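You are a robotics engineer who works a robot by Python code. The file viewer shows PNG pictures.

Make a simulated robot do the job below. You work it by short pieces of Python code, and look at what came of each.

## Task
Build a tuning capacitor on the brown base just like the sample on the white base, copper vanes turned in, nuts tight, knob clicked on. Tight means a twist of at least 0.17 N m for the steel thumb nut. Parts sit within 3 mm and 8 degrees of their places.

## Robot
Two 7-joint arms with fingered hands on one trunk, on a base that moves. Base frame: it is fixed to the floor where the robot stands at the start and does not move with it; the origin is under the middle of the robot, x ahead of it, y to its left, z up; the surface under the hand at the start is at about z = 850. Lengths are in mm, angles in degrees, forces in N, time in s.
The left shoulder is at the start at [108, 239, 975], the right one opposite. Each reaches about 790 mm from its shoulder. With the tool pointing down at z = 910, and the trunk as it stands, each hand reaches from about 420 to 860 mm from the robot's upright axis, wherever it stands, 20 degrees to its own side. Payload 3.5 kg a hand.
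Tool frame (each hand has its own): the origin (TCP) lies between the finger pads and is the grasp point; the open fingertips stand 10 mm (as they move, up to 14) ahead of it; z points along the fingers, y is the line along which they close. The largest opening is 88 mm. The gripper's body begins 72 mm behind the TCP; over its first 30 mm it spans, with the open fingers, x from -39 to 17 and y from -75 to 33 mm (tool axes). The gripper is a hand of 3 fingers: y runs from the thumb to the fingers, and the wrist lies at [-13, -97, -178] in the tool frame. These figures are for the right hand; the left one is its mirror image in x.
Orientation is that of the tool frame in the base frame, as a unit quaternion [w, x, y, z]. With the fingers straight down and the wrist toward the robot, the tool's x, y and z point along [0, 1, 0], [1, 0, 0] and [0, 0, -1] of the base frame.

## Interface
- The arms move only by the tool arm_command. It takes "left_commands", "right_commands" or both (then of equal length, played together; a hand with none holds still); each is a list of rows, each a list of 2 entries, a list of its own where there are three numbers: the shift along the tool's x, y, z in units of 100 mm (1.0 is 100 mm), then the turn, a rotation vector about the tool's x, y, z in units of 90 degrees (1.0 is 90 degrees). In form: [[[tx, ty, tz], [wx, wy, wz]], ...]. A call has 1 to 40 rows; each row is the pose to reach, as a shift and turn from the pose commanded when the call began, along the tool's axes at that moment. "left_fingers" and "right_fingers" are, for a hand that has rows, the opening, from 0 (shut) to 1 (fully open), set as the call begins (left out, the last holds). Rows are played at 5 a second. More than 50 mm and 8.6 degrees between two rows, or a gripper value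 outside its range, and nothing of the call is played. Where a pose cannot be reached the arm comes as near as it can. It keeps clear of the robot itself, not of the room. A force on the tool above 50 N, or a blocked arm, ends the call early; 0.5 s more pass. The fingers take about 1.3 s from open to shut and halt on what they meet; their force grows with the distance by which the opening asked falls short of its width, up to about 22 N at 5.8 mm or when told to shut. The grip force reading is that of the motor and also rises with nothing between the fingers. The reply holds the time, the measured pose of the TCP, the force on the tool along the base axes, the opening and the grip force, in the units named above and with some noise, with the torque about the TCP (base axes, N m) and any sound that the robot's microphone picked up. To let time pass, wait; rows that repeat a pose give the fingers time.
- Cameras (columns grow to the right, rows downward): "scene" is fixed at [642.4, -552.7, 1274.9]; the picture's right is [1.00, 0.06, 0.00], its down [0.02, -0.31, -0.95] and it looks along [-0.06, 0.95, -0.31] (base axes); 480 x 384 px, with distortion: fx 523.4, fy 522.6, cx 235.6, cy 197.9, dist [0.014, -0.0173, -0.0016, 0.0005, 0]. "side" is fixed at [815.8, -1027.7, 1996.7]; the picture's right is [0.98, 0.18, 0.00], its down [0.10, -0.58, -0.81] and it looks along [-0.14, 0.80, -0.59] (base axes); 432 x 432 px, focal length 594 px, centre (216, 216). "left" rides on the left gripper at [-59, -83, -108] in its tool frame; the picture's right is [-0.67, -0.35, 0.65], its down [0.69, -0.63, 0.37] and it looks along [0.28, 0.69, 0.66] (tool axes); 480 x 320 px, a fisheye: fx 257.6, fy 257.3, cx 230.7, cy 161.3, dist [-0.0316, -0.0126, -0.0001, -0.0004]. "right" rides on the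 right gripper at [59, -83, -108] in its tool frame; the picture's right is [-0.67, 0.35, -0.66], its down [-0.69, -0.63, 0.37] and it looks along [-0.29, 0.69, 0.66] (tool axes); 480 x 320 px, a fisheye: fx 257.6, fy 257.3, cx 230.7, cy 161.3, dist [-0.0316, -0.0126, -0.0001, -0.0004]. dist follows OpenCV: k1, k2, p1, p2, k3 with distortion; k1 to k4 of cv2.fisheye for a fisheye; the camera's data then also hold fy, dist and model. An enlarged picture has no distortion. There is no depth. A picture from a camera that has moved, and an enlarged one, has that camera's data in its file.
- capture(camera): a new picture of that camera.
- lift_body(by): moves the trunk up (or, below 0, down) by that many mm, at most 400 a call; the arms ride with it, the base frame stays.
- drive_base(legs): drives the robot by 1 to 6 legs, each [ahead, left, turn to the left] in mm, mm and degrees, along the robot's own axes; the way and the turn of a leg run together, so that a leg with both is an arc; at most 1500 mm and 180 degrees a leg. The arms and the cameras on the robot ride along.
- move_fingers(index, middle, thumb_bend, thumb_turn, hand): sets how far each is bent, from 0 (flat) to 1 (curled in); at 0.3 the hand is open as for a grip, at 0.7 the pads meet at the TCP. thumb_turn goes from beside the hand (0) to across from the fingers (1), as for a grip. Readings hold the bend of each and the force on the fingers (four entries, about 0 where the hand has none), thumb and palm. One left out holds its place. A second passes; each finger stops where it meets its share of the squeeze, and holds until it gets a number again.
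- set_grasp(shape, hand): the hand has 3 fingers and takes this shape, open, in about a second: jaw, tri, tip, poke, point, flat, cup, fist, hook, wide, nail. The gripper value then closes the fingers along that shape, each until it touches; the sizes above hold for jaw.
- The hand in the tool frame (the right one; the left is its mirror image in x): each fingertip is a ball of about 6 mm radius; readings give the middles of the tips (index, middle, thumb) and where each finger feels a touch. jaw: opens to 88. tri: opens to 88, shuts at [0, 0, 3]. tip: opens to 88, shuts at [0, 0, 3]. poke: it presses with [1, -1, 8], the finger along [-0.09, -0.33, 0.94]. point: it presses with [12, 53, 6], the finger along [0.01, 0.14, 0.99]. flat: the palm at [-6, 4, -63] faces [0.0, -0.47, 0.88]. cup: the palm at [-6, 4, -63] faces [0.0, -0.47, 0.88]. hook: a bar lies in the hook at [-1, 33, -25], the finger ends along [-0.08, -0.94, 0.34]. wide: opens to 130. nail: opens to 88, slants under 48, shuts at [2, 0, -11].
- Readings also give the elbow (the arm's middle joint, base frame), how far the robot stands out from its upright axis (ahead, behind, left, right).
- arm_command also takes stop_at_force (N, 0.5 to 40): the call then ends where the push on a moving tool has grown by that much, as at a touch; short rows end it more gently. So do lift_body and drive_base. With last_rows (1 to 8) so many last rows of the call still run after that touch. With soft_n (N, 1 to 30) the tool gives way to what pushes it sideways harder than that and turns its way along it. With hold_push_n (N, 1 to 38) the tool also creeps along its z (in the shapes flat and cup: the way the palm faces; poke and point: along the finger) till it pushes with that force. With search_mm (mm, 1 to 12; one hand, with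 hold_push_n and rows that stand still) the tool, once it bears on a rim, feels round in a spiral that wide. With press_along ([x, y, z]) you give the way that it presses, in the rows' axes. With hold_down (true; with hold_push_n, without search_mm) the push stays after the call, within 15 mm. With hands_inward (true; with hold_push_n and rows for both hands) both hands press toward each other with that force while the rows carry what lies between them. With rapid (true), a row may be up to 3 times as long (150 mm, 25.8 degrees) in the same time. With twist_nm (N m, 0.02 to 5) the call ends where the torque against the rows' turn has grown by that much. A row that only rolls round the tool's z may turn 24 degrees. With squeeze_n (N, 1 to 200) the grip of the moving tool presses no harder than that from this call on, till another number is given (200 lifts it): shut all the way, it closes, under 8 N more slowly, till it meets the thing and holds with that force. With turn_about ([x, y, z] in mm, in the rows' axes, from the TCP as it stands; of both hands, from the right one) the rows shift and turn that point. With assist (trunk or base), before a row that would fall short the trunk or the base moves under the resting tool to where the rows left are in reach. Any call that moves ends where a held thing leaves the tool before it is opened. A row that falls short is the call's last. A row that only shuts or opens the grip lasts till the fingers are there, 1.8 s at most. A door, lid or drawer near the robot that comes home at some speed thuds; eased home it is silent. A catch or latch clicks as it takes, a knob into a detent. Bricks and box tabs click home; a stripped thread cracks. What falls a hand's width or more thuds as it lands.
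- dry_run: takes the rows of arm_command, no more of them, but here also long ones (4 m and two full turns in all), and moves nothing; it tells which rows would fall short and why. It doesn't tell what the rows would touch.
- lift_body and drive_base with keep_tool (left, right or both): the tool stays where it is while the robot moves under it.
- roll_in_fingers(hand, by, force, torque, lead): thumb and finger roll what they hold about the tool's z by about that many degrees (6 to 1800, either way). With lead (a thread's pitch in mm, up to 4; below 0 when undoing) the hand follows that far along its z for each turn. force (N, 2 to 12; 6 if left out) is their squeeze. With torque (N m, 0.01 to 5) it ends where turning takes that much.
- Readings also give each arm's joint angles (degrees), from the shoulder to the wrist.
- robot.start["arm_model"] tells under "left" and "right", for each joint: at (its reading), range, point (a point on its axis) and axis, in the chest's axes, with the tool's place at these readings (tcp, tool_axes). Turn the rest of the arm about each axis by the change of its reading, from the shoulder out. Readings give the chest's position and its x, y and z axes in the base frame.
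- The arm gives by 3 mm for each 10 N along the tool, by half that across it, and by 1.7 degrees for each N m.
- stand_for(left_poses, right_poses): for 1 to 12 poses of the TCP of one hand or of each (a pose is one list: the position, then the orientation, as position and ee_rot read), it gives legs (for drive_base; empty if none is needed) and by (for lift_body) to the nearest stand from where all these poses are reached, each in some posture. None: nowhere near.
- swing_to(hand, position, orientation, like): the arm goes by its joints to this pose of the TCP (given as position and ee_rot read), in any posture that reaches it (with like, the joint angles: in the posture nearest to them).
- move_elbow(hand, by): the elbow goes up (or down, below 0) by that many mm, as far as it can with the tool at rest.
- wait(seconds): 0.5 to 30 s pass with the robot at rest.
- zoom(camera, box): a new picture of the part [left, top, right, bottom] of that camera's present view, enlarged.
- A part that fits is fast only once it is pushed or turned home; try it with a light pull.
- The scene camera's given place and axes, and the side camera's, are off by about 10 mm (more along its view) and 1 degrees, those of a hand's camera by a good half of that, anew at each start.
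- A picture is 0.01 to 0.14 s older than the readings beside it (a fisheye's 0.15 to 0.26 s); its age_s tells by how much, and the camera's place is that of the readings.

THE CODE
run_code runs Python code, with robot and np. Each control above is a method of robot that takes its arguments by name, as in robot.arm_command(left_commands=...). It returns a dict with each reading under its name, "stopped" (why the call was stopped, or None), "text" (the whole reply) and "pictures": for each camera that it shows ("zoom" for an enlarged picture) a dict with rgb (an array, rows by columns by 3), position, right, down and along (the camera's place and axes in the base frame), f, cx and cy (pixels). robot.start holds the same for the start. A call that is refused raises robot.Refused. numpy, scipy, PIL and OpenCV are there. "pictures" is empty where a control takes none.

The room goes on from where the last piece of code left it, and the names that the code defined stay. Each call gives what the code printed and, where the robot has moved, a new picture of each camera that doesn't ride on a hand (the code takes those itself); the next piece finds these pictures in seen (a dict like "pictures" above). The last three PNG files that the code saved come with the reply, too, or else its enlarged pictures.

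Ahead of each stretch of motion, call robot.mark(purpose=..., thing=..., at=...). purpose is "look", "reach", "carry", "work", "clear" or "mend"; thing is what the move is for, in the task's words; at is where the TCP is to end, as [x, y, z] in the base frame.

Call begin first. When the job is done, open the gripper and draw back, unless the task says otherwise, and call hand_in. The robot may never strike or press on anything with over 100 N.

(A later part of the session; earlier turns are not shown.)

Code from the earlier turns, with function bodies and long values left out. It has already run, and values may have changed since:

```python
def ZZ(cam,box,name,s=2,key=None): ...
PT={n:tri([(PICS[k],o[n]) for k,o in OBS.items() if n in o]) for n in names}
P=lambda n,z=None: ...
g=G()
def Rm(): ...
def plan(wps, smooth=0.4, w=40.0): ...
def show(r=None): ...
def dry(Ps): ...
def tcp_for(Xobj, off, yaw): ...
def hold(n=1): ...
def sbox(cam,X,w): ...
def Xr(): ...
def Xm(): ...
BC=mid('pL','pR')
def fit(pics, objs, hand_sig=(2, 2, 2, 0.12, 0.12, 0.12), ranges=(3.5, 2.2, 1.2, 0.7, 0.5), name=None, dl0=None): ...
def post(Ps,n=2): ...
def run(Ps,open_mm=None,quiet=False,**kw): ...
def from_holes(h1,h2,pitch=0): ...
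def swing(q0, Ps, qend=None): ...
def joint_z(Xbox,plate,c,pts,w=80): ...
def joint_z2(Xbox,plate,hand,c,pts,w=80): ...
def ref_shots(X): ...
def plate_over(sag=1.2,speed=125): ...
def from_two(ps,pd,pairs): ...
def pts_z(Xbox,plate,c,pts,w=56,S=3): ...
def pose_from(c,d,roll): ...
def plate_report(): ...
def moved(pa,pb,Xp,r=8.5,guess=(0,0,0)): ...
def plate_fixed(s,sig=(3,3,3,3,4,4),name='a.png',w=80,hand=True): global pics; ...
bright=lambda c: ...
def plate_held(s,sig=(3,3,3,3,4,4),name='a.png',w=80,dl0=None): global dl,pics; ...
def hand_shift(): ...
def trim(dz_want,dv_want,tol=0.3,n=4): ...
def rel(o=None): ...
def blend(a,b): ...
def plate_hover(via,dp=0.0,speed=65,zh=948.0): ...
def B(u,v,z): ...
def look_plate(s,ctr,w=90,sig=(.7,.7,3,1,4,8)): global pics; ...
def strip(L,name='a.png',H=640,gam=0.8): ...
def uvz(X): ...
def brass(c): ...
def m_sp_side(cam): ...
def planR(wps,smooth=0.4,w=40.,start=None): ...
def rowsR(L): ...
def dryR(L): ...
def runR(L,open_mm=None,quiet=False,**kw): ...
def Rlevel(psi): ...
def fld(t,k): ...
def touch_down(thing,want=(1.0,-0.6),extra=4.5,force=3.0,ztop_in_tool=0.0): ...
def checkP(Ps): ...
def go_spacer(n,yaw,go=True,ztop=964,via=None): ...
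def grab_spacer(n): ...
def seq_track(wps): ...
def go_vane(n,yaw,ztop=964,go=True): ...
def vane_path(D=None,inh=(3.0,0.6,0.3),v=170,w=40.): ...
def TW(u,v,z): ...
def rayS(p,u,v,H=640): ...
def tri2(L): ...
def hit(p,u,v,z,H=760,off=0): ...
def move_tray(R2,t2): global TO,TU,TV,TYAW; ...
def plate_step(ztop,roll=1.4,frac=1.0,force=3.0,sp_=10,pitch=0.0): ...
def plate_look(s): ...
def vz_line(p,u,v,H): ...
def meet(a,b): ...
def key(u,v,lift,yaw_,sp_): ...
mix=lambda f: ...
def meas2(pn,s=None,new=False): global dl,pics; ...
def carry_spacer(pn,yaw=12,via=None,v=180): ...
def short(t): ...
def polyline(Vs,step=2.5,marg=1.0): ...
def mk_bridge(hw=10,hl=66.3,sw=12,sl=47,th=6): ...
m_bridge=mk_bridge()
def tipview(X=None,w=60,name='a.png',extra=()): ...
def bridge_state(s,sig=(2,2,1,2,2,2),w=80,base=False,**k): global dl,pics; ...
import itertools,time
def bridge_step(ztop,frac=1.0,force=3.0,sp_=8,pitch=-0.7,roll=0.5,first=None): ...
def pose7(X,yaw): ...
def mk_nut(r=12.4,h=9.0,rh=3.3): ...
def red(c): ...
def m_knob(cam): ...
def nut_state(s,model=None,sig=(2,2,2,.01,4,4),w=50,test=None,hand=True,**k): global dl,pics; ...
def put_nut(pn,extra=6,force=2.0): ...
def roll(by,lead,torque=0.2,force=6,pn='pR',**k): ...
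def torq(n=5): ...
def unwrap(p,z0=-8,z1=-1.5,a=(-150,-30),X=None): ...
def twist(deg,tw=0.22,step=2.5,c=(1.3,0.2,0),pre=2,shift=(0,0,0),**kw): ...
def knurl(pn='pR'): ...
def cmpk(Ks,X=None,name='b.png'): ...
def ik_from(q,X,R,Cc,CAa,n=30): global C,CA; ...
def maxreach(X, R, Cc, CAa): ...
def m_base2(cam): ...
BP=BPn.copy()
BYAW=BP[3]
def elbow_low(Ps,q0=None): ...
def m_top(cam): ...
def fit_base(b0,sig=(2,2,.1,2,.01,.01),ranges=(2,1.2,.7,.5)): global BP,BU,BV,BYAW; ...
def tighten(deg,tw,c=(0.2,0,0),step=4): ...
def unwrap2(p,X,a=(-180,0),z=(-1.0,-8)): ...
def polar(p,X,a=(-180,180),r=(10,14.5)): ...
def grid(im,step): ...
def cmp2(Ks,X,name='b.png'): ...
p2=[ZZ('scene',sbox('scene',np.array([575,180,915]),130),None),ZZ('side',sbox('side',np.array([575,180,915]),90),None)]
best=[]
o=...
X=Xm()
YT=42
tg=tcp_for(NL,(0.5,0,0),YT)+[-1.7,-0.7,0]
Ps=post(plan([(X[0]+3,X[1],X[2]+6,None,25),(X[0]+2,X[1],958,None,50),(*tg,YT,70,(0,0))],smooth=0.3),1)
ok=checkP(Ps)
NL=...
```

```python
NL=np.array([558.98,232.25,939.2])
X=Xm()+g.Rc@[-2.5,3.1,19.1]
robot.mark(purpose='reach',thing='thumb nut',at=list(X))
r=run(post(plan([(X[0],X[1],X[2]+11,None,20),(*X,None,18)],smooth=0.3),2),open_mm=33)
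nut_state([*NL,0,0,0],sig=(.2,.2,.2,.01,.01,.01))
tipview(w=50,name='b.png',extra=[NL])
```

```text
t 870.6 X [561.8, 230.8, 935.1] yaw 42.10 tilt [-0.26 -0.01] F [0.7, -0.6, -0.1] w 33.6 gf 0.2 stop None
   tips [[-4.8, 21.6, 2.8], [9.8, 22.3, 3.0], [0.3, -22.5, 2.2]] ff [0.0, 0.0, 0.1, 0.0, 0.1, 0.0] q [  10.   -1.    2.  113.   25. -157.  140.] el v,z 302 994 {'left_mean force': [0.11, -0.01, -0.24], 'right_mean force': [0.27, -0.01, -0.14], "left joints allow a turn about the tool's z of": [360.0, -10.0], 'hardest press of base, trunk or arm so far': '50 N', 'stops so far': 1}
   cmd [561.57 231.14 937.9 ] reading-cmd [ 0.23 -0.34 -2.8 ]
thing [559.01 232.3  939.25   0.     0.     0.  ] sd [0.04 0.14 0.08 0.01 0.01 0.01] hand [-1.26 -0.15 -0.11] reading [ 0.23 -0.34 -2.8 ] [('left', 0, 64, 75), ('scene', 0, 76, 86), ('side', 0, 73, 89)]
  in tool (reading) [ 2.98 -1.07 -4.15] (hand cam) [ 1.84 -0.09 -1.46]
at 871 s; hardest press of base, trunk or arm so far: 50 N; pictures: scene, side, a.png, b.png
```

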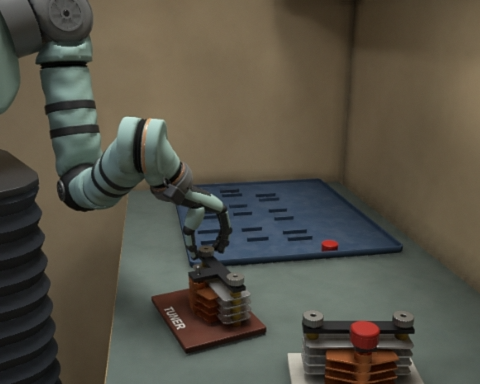

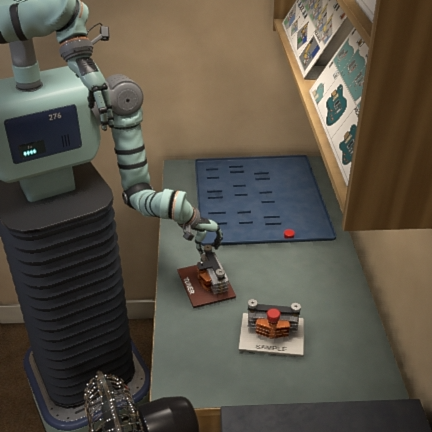

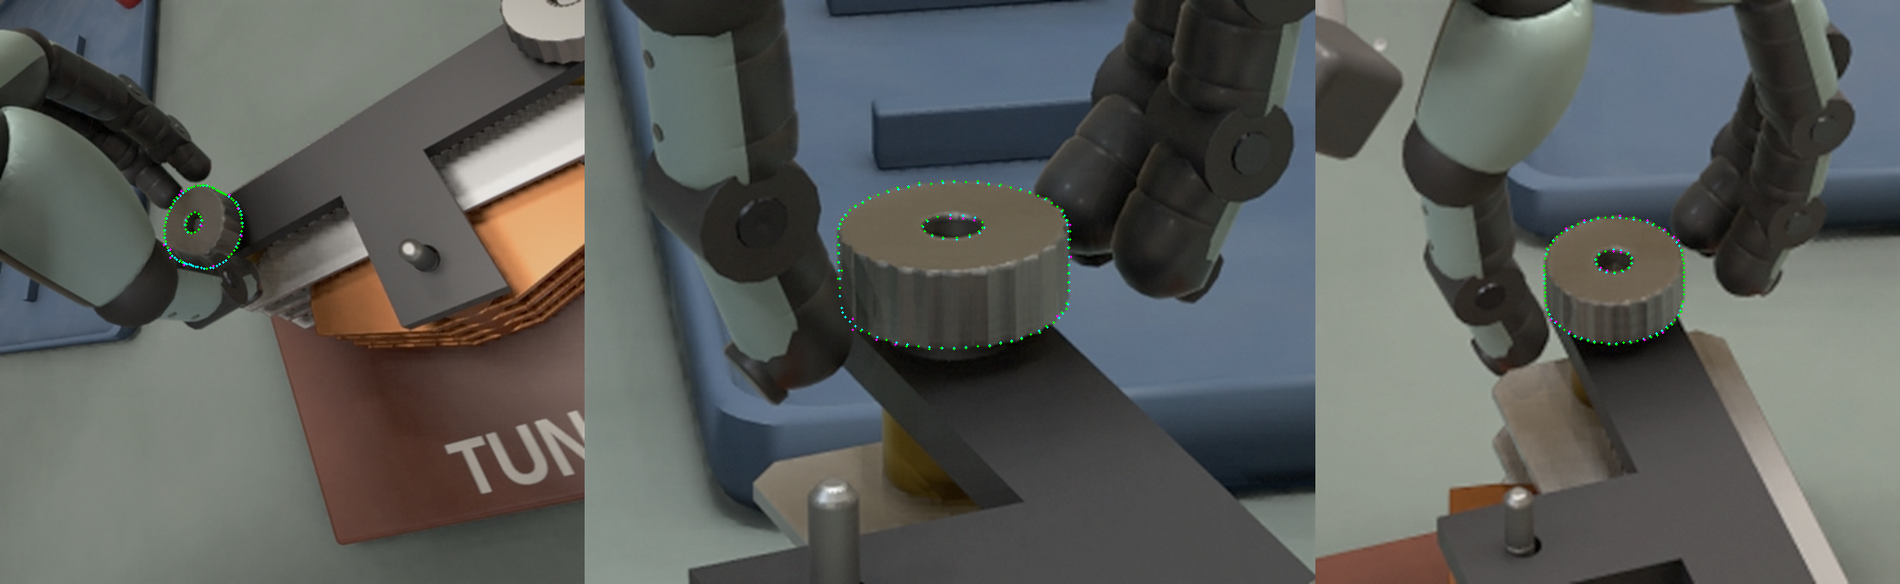

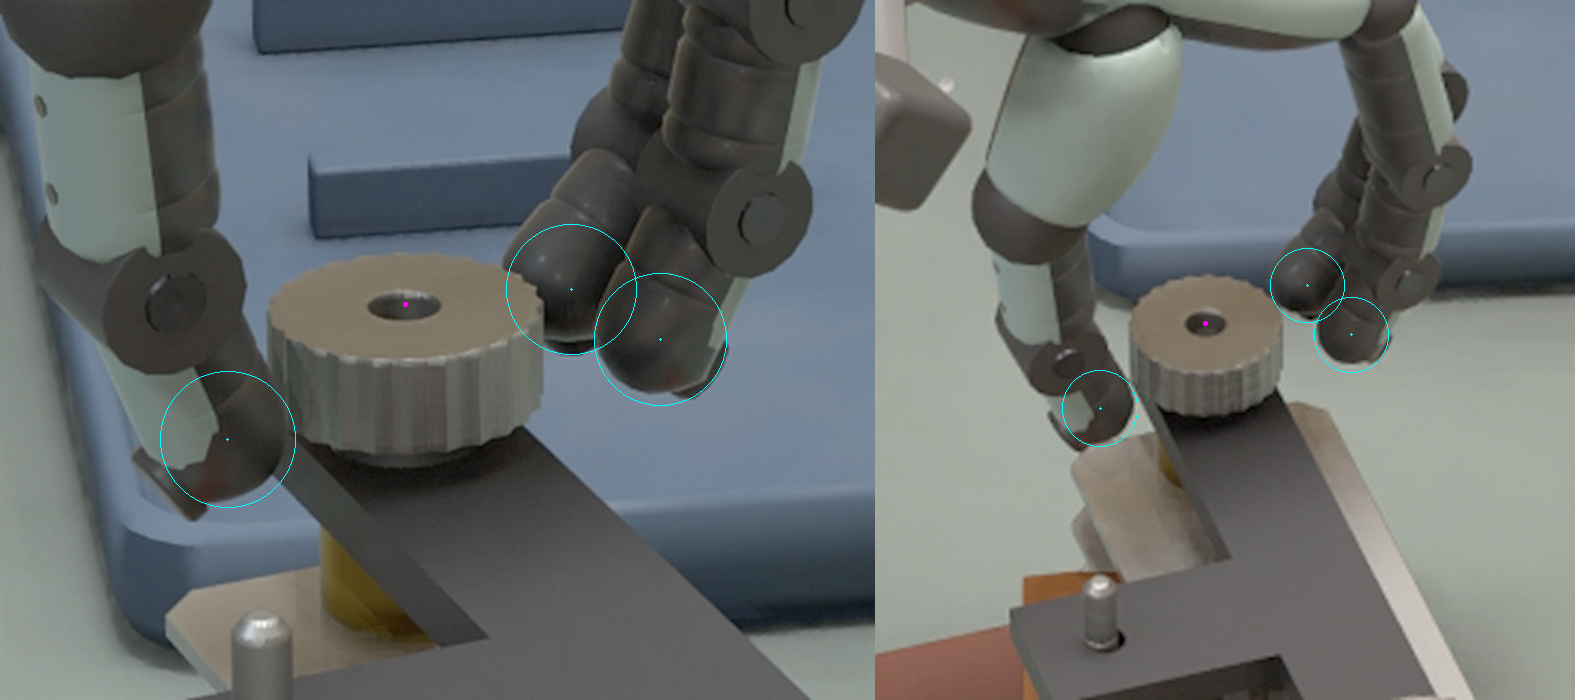

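```python
X=Xm()+g.Rc@[1.1,-0.1,-0.6]
r=run(post(plan([(*X,None,5)],smooth=0.2),1),quiet=True)
it=(NL-Xr())@g.Rc;print('by reading',it)
K0=knurl('pL')
if -0.3<it[0]<2.8:
    robot.mark(purpose='work',thing='thumb nut',at=list(Xr()))
    r=run(hold(5),open_mm=0,squeeze_n=200);print(r['left_ft_torque'],(NL-Xr())@g.Rc)
    K1=knurl('pL');b=torq(2)
```

```text
by reading [ 1.53 -1.48 -2.1 ]
t 873.2 X [561.4, 232.1, 937.0] yaw 42.10 tilt [-0.26 -0.01] F [0.8, -0.5, 0.1] w 16.5 gf 15.5 stop None
   tips [[-6.5, 13.0, 4.0], [9.5, 13.3, 3.4], [0.0, -17.0, 2.4]] ff [9.5, 4.6, 0.0, 0.0, 13.3, 0.1] q [   9.   -1.    2.  114.   25. -157.  140.] el v,z 303 991 {'left_mean force': [0.6, 0.02, -0.02], 'left_touch': [[-4.0, 10.8, 4.2], [7.8, 9.2, 3.2], [-0.2, -13.1, 2.6]], 'right_mean force': [0.17, -0.1, -0.17], "left joints allow a turn about the tool's z of": [360.0, -10.0], 'hardest press of base, trunk or arm so far': '50 N', 'stops so far': 1}
   cmd [560.76 231.89 938.5 ] reading-cmd [ 0.64  0.21 -1.5 ]
[0.01, 0.01, -0.01] [ 1.73 -1.7  -2.2 ]
Tz [0.02 0.  ] mean [-0.01 -0.02  0.01] F [ 0.95 -0.6   0.06]
at 874 s; hardest press of base, trunk or arm so far: 50 N; pictures: scene, side, a.png
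```

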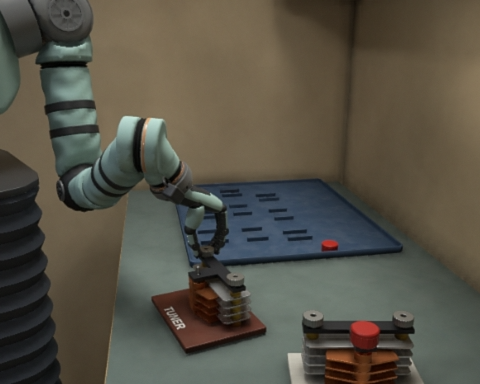

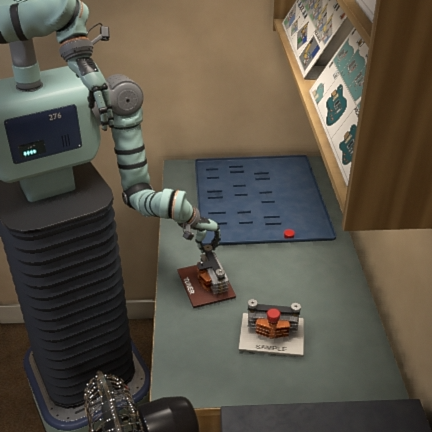

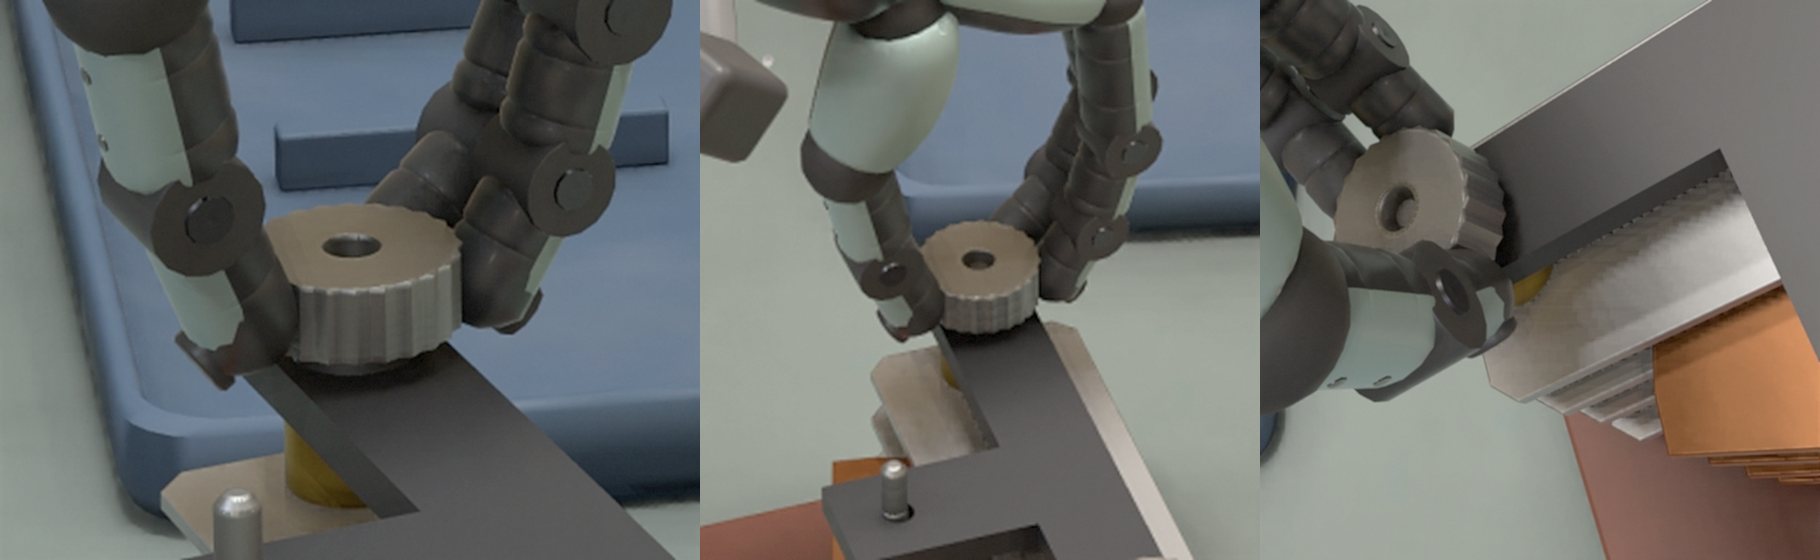

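```python
show()
r=twist(21,tw=0.20,step=3,pre=0,c=(1.2,-0.8,0),open_mm=0,squeeze_n=200)
K2=knurl('pL');cmp2([K0,K1,K2],NL);print((NL-Xr())@g.Rc)
if abs(r['left_fingertips'][2][0])<6 and np.hypot(*r['left_force'][:2])<8: torq(3);show()
```

```text
t 874.2 X [561.4, 232.1, 937.0] yaw 42.10 tilt [-0.26 -0.01] F [1.8, -1.0, -0.7] w 17.2 gf 15.1 stop None
   tips [[-6.5, 13.0, 4.0], [8.4, 12.6, 3.0], [0.0, -17.0, 2.4]] ff [9.8, 4.7, 0.0, 0.1, 13.3, 0.1] q [   9.   -1.    2.  114.   25. -157.  140.] el v,z 303 991 {'left_mean force': [1.0, -0.71, -0.08], 'left_touch': [[-4.4, 11.4, 4.0], [8.8, 9.2, 2.7], [0.8, -12.8, 1.9]], 'right_mean force': [0.3, -0.25, -0.14], 'hardest press of base, trunk or arm so far': '50 N', 'stops so far': 1}
t 876.1 X [561.1, 228.6, 935.3] yaw 21.03 tilt [-0.09  0.06] F [4.3, -7.9, 0.2] w 15.7 gf 22.4 stop None
   tips [[-3.9, 11.7, 3.2], [9.9, 13.9, 2.5], [-1.9, -14.9, 2.7]] ff [18.7, 9.4, 0.0, 0.0, 19.0, 0.0] q [   4.   12.   -6.  120.   33. -146.  127.] el v,z 353 996 {'left_touch': [[-2.0, 10.0, 2.9], [9.0, 10.6, 2.0], [-1.4, -10.8, 2.2]], "left joints allow a turn about the tool's z of": [350.0, -30.0], 'hardest press of base, trunk or arm so far': '50 N', 'stops so far': 1}
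   cmd [560.54 231.41 938.5 ] reading-cmd [ 0.56 -2.81 -3.2 ]
turned 21.06787783990319 torque [-0.04, 0.0, -0.11]
[ 4.17 -0.67 -3.9 ]
at 876 s; hardest press of base, trunk or arm so far: 50 N; pictures: scene, side, a.png, b.png
```

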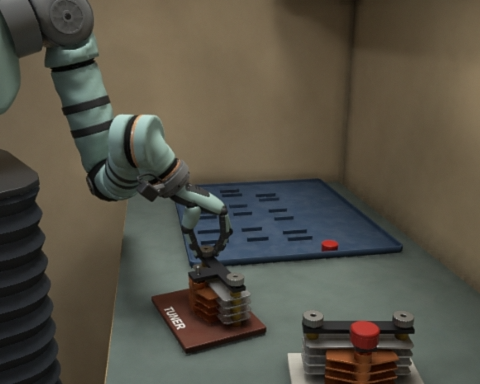

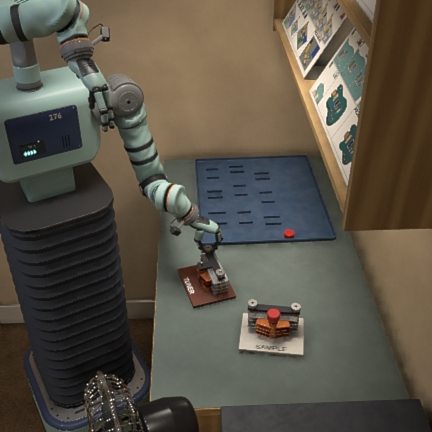

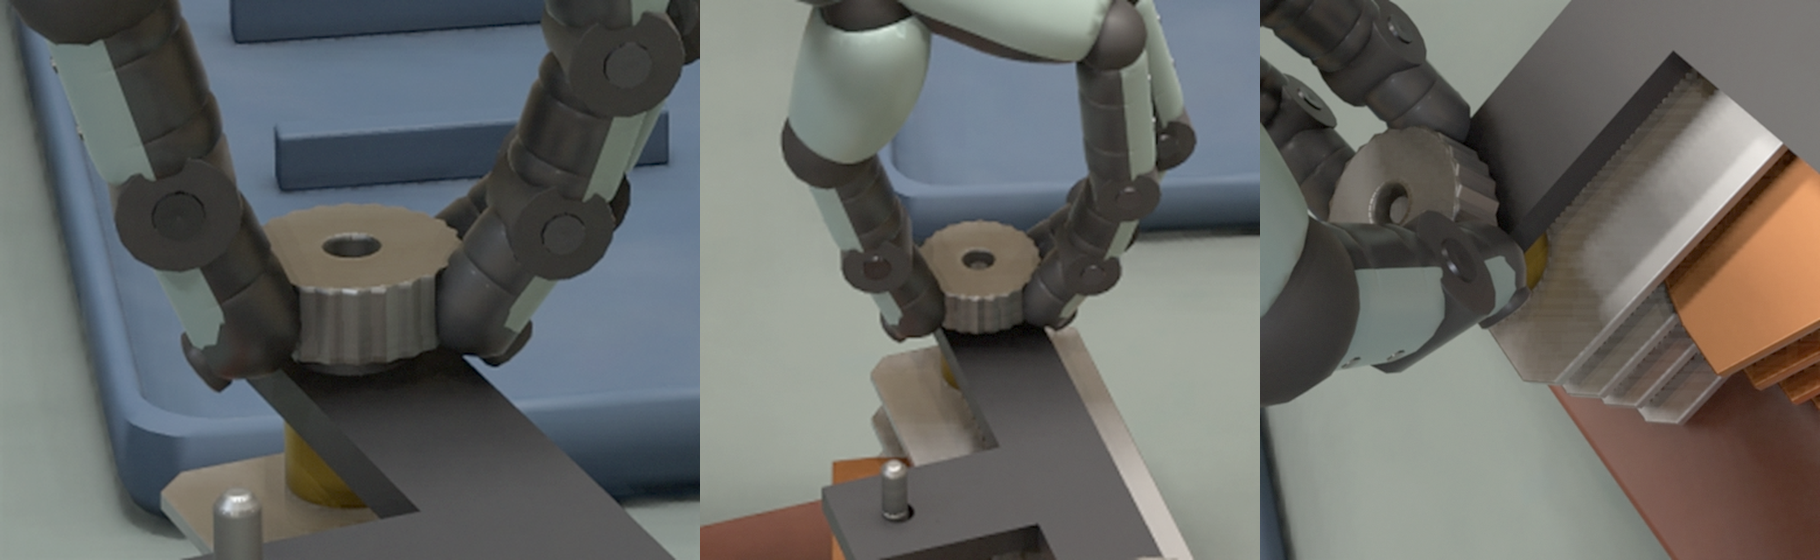

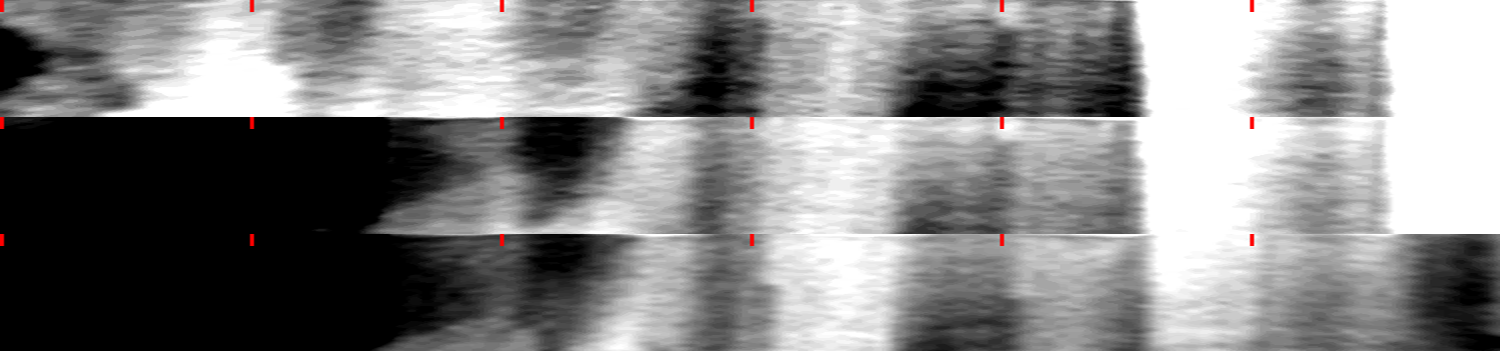

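```python
robot.mark(purpose='clear',thing='thumb nut',at=list(Xr()))
r=run(hold(2),open_mm=36);print(r['left_ft_torque'],(NL-Xr())@g.Rc)
K3=knurl('pL');cmp2([K0,K2,K3],NL)
print([k for k in r])
```

```text
t 878.0 X [560.1, 229.2, 937.1] yaw 21.03 tilt [-0.09  0.06] F [-0.1, -0.6, -0.1] w 35.7 gf 0.1 stop None
   tips [[-4.0, 23.5, 3.1], [10.0, 24.3, 4.3], [-0.1, -25.4, 2.3]] ff [0.0, 0.0, 0.0, 0.0, 0.0, 0.0] q [   4.   12.   -6.  120.   33. -146.  126.] el v,z 354 992 {'left_mean force': [1.88, -2.31, -0.15], 'right_mean force': [-0.09, -0.24, 0.09], "left joints allow a turn about the tool's z of": [350.0, -30.0], 'hardest press of base, trunk or arm so far': '50 N', 'stops so far': 1}
   cmd [560.54 231.41 938.5 ] reading-cmd [-0.44 -2.21 -1.4 ]
[0.01, -0.01, -0.01] [ 3.25  0.05 -2.1 ]
['stopped', 'text', 'time_s', 'left_position', 'left_ee_rot', 'left_force', 'left_mean force', 'left_ft_torque', 'left_width', 'left_finger_force', 'left_shape', 'left_bend', 'left_finger forces', 'left_fingertips', 'left_joint angles', 'left_elbow', 'right_position', 'right_ee_rot', 'right_force', 'right_mean force', 'right_ft_torque', 'right_width', 'right_finger_force', 'right_shape', 'right_bend', 'right_finger forces', 'right_fingertips', 'right_joint angles', 'right_elbow', "left joints allow a turn about the tool's z of", 'trunk travel left (down, up)', 'robot x, y, heading', 'stands out', 'chest position', 'chest axes', 'hardest press of base, trunk or arm so far', 'stops so far', 'pictures']
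at 878 s; hardest press of base, trunk or arm so far: 50 N; pictures: scene, side, a.png, b.png
```

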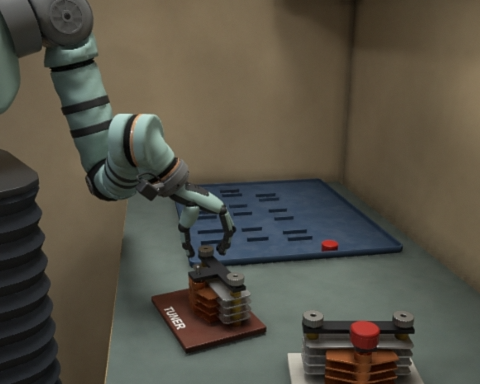

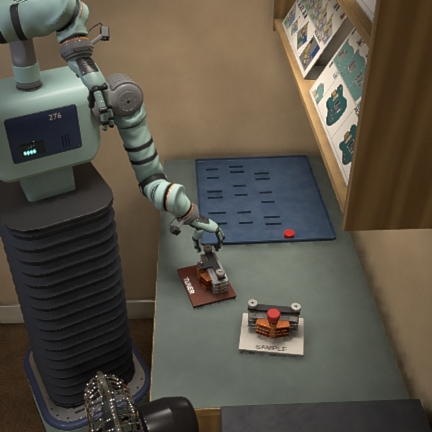

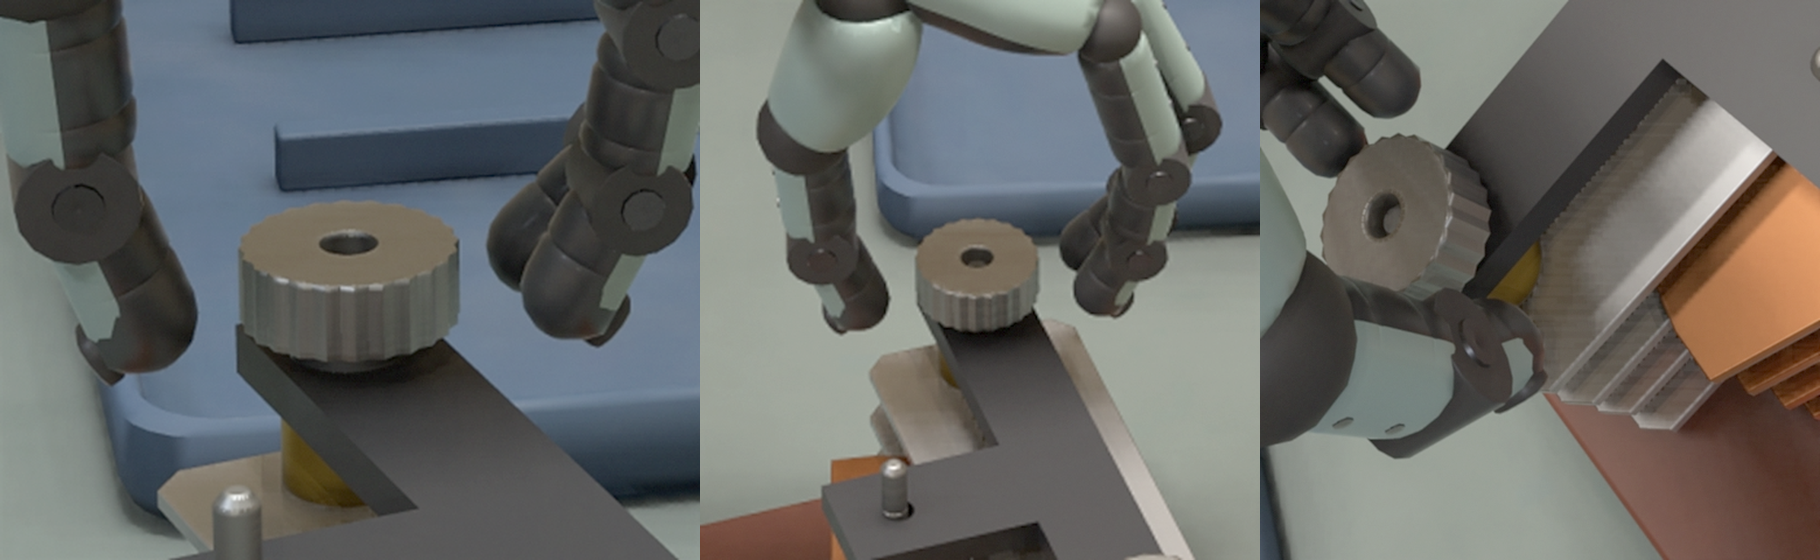

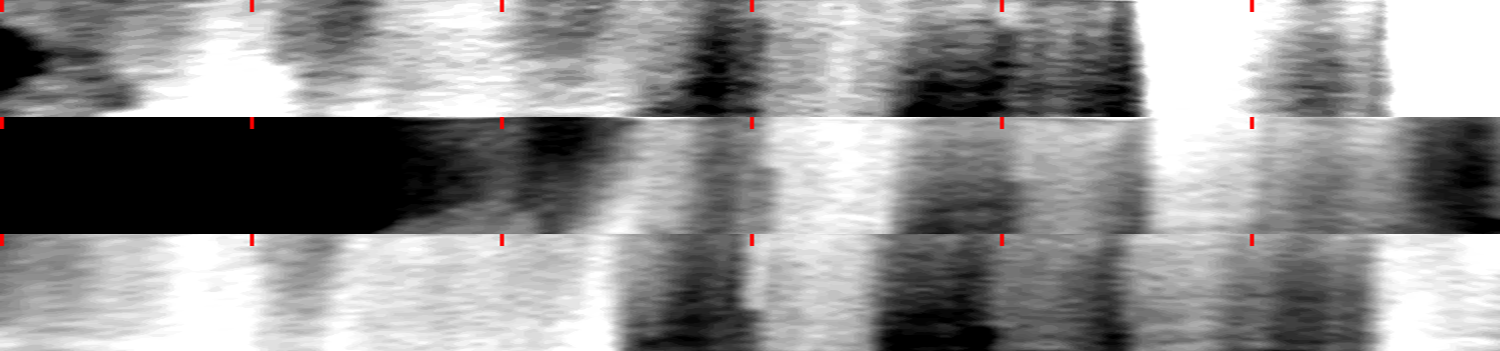

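```python
NL=np.array([558.7,232.2,939.2])
robot.mark(purpose='reach',thing='thumb nut',at=[NL[0],NL[1],936.5])
r=robot.set_grasp(shape='tip',hand='left');g.r=r
it=(NL-Xr())@g.Rc;X=Xm()+g.Rc@[it[0]-0.5,it[1]+0.3,0.6]
r=run(post(plan([(*X,None,6)],smooth=0.2),3),open_mm=31)
nut_state([*NL,0,0,0],sig=(.5,.5,.1,.01,.01,.01))
tipview(w=50,name='b.png',extra=[NL])
```

```text
t 881.4 X [559.8, 234.0, 934.4] yaw 21.03 tilt [-0.09  0.06] F [0.6, -0.7, -0.1] w 31.3 gf 0.0 stop None
   tips [[-0.1, 21.3, 2.6], [7.1, -3.3, -39.2], [0.0, -23.6, 2.7]] ff [0.0, 0.0, 0.0, 0.0, 0.1, 0.1] q [   3.   12.   -6.  121.   33. -146.  126.] el v,z 358 994 {'left_mean force': [0.16, -0.06, -0.06], 'right_mean force': [0.26, -0.31, 0.01], "left joints allow a turn about the tool's z of": [350.0, -30.0], 'hardest press of base, trunk or arm so far': '50 N', 'stops so far': 1}
   cmd [560.   234.45 937.9 ] reading-cmd [-0.2  -0.45 -3.5 ]
thing [556.56 232.56 939.2    0.     0.     0.  ] sd [0.04 0.14 0.08 0.01 0.01 0.01] hand [-1.25  0.44 -1.1 ] reading [-0.2  -0.45 -3.5 ] [('left', 0, 71, 77), ('scene', 0, 83, 90), ('side', 0, 70, 90)]
  in tool (reading) [-0.18 -3.54 -4.8 ] (hand cam) [-1.39 -2.88 -2.4 ]
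at 881 s; hardest press of base, trunk or arm so far: 50 N; pictures: scene, side, a.png, b.png
```

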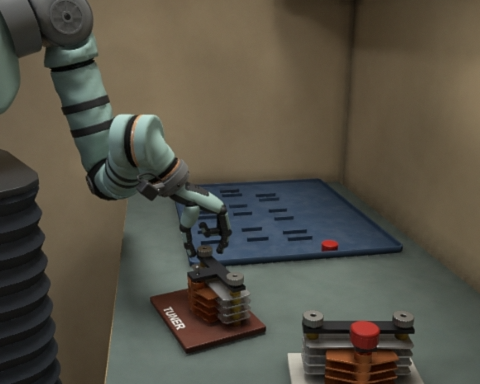

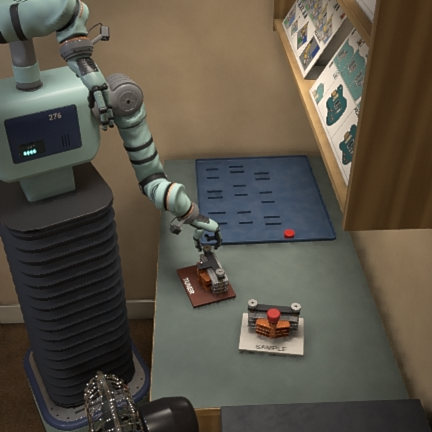

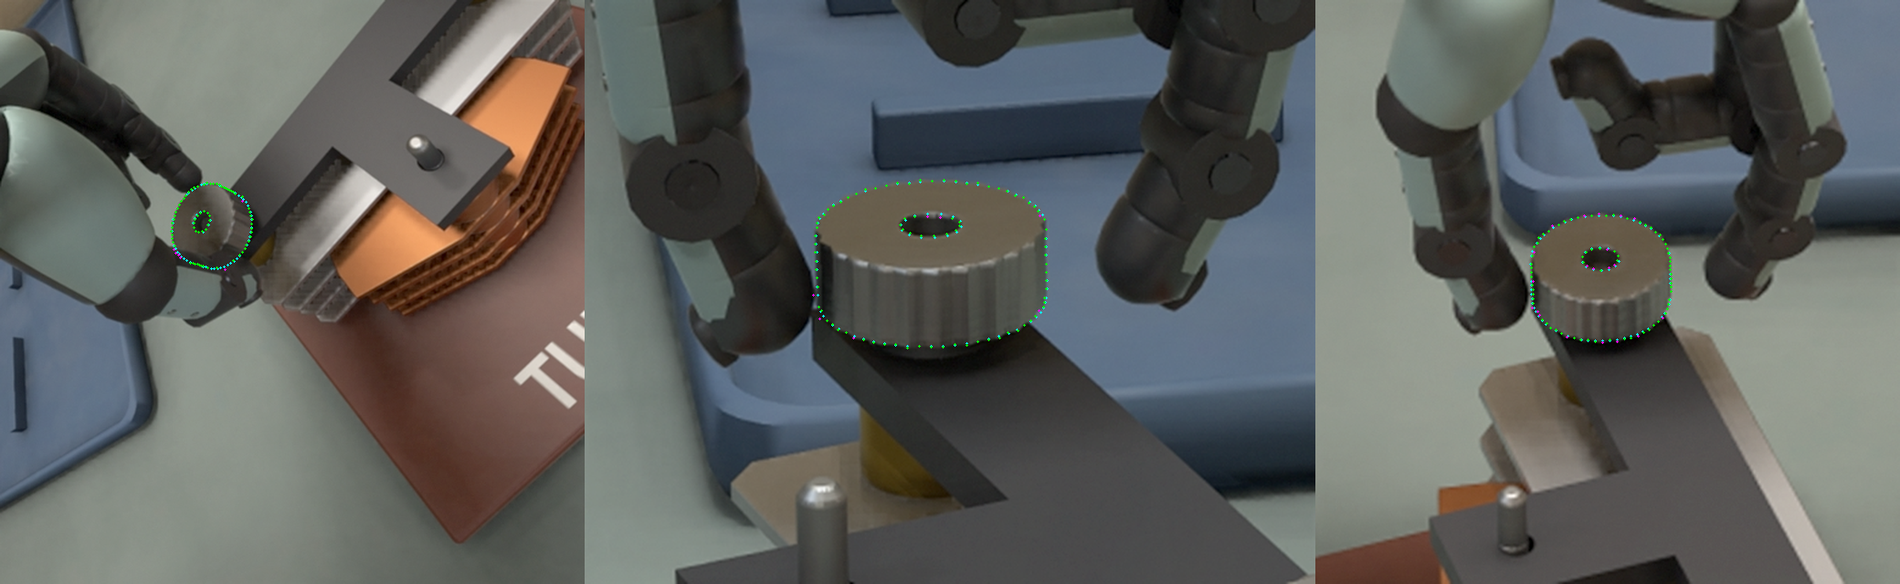

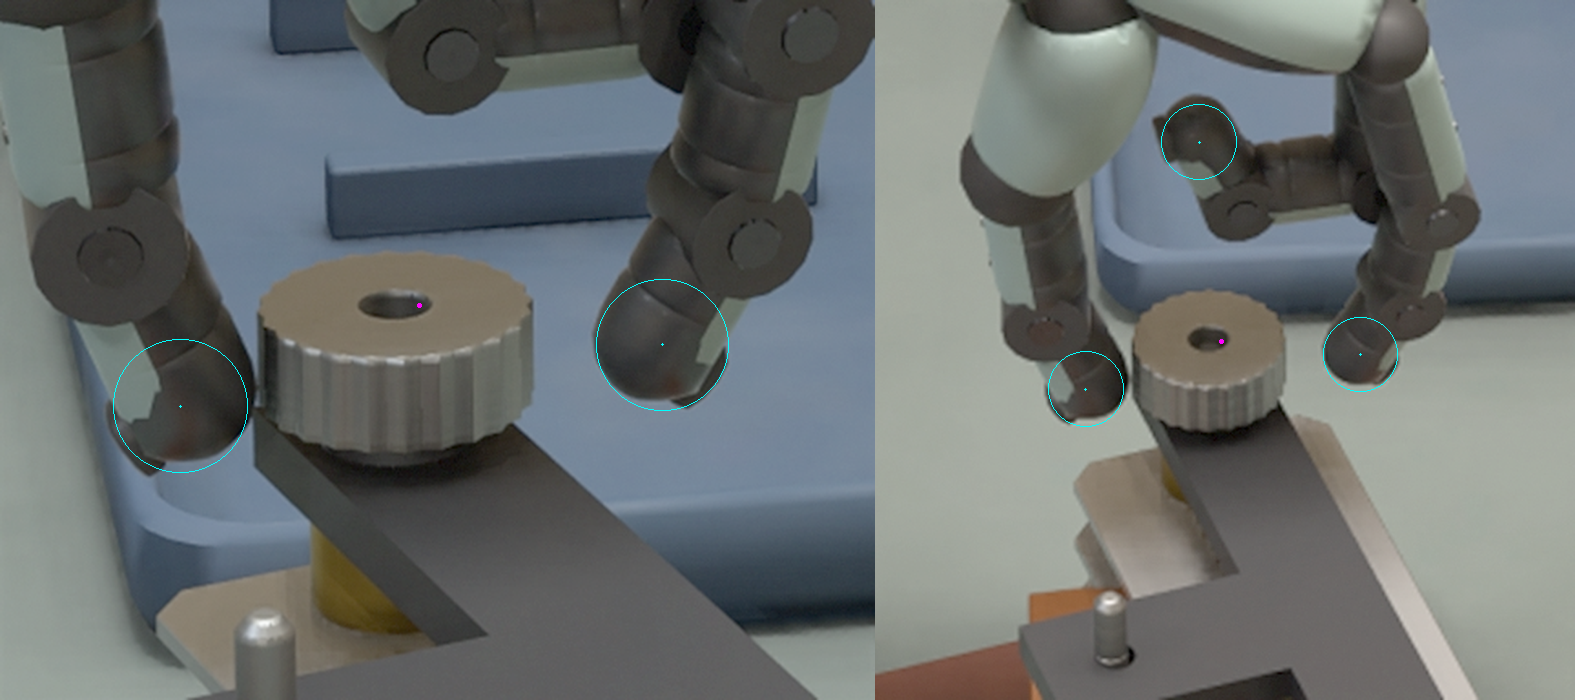

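```python
NL=np.array([556.56,232.56,939.2]);PT['pL']=np.array([556.56,232.56,936.3]);g.ob=np.array([*NL,0,0,0])
X=Xm()+g.Rc@[-0.5,-2.5,-1.3]
r=run(post(plan([(*X,None,6)],smooth=0.2),1),quiet=True)
it=(NL-Xr())@g.Rc;print('by reading',it)
K0=knurl('pL')
if abs(it[0])<1.8 and abs(it[1]+0.8)<2 and -5<it[2]<-1.5:
    r=roll(70,None,torque=None,force=12,pn='pL');K1=knurl('pL');cmp2([K0,K1],NL)
```

```text
by reading [-0.01 -1.76 -2.7 ]
t 889.5 X [558.3, 233.0, 936.5] yaw 21.03 tilt [-0.09  0.06] F [-0.2, 0.1, 0.1] w 27.5 gf 0.0 stop it turns too hard, or the strokes slip, at about 0.19 N m
   tips [[-5.1, 18.7, 3.2], [7.9, -2.8, -42.2], [5.9, -20.3, 3.6]] ff [0.0, 0.1, 0.0, 0.0, 0.1, 0.0] q [   4.   12.   -6.  121.   33. -146.  126.] el v,z 359 993 {'left_mean force': [-0.25, 0.04, 0.01], 'right_mean force': [0.04, 0.1, 0.0], 'hardest press of base, trunk or arm so far': '50 N', 'stops so far': 1, 'fingers rolled': 40.0, 'strokes': 2}
torque [-0.04, -0.03, 0.01]
time_s: 889.5
hardest press of base, trunk or arm so far: 50 N
stops so far: 1
fingers rolled: 40.0
strokes: 2
stopped: it turns too hard, or the strokes slip, at about 0.19 N m
thing [556.42 232.94 938.93  -0.     0.44   0.19] sd [0.06 0.22 0.13 0.01 0.3  0.43] hand [-1.23  1.43 -0.6 ] reading [ 0.35  0.11 -2.7 ] [('left', 0, 71, 81), ('scene', 0, 83, 90), ('side', 0, 76, 90)]
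  in tool (reading) [ 0.62 -1.78 -2.43] (hand cam) [-1.18 -0.78 -0.32]
sank 0.2739687419624488
at 889 s; hardest press of base, trunk or arm so far: 50 N; pictures: scene, side, a.png, b.png
```

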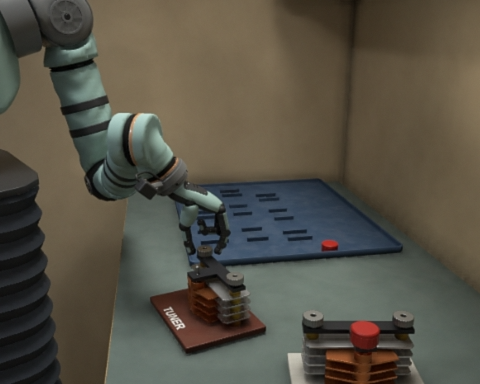

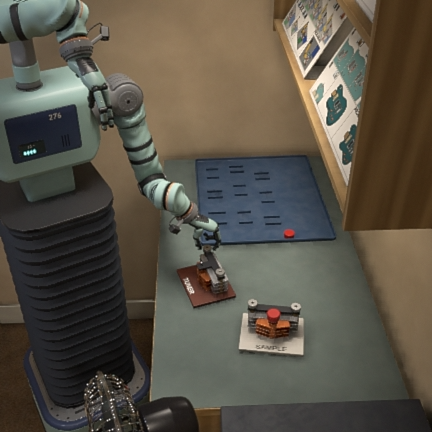

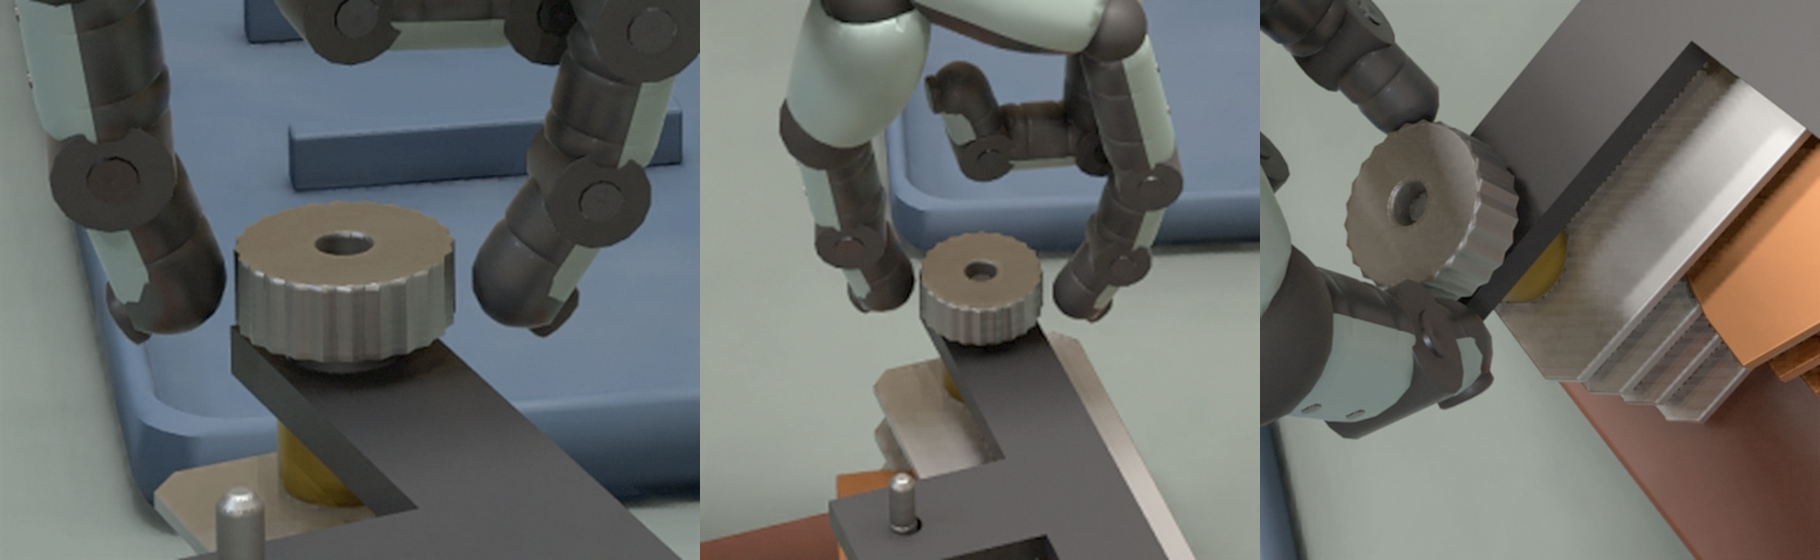

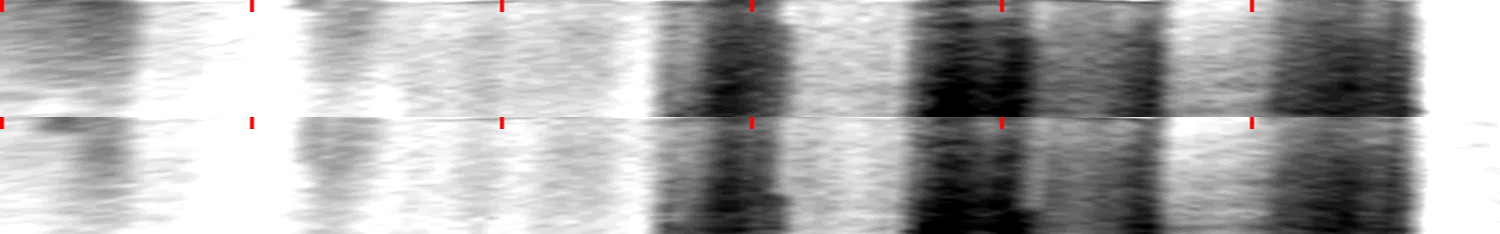

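```python
fit_base(np.array([583.2,185.2,936.3,29.6,0,0]))
NR=P('pR',939.2);X=Xm();rd0=Xr()-g.Xc
tg=tcp_for(NR,(0,-0.8,0),21)-rd0;tg[2]=X[2]+1
Ps=post(plan([(X[0],X[1],X[2]+20,None,70),(tg[0],tg[1],X[2]+20,None,130),(tg[0],tg[1],X[2]+12,None,50)],smooth=0.3),1)
if checkP(Ps):
    robot.mark(purpose='reach',thing='thumb nut',at=list(tg))
    r=run(Ps,open_mm=36)
    nut_state([*NR,0,0,0],sig=(.3,.3,.1,.01,.01,.01))
```

```text
base [583.26 185.64 936.28  29.87   0.     0.  ] [0.03 0.14 0.08 0.04] bridge [583.73 186.39 925.96  29.63  -0.13  -0.17] [('scene', 0, 174, 190), ('scene', 1, 135, 141), ('side', 0, 170, 194), ('side', 1, 124, 147)]
[556.47 232.29 936.3 ] [610.06 138.99 936.3 ] [552.97 168.24 938.3 ]
9 every row is in reach j4 max 122 j6 min -151 j7 max 127 el v max 354 end [  23.   12.   -7.   98.   32. -143.  127.]
t 891.5 X [609.7, 138.9, 950.0] yaw 21.03 tilt [-0.09  0.06] F [0.3, -0.6, -1.2] w 34.7 gf 0.0 stop None
   tips [[-0.3, 24.1, 2.7], [7.2, -3.4, -39.2], [-0.4, -24.1, 2.5]] ff [0.0, 0.0, 0.0, 0.0, 0.1, 0.0] q [  22.   12.   -6.  100.   32. -143.  127.] el v,z 265 1022 {"left joints allow a turn about the tool's z of": [340.0, -70.0], 'hardest press of base, trunk or arm so far': '50 N', 'stops so far': 1}
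   cmd [610.45 139.16 951.2 ] reading-cmd [-0.75 -0.26 -1.2 ]
thing [610.07 138.99 939.21  -0.     0.     0.  ] sd [0.04 0.12 0.08 0.01 0.01 0.01] hand [-0.83  0.28  1.25] reading [-0.75 -0.26 -1.2 ] [('left', 0, 73, 79), ('scene', 0, 85, 89), ('side', 0, 71, 90)]
  in tool (reading) [-0.05  0.38 10.79] (hand cam) [-0.59  0.26 13.24]
at 891 s; hardest press of base, trunk or arm so far: 50 N; pictures: scene, side, a.png
```

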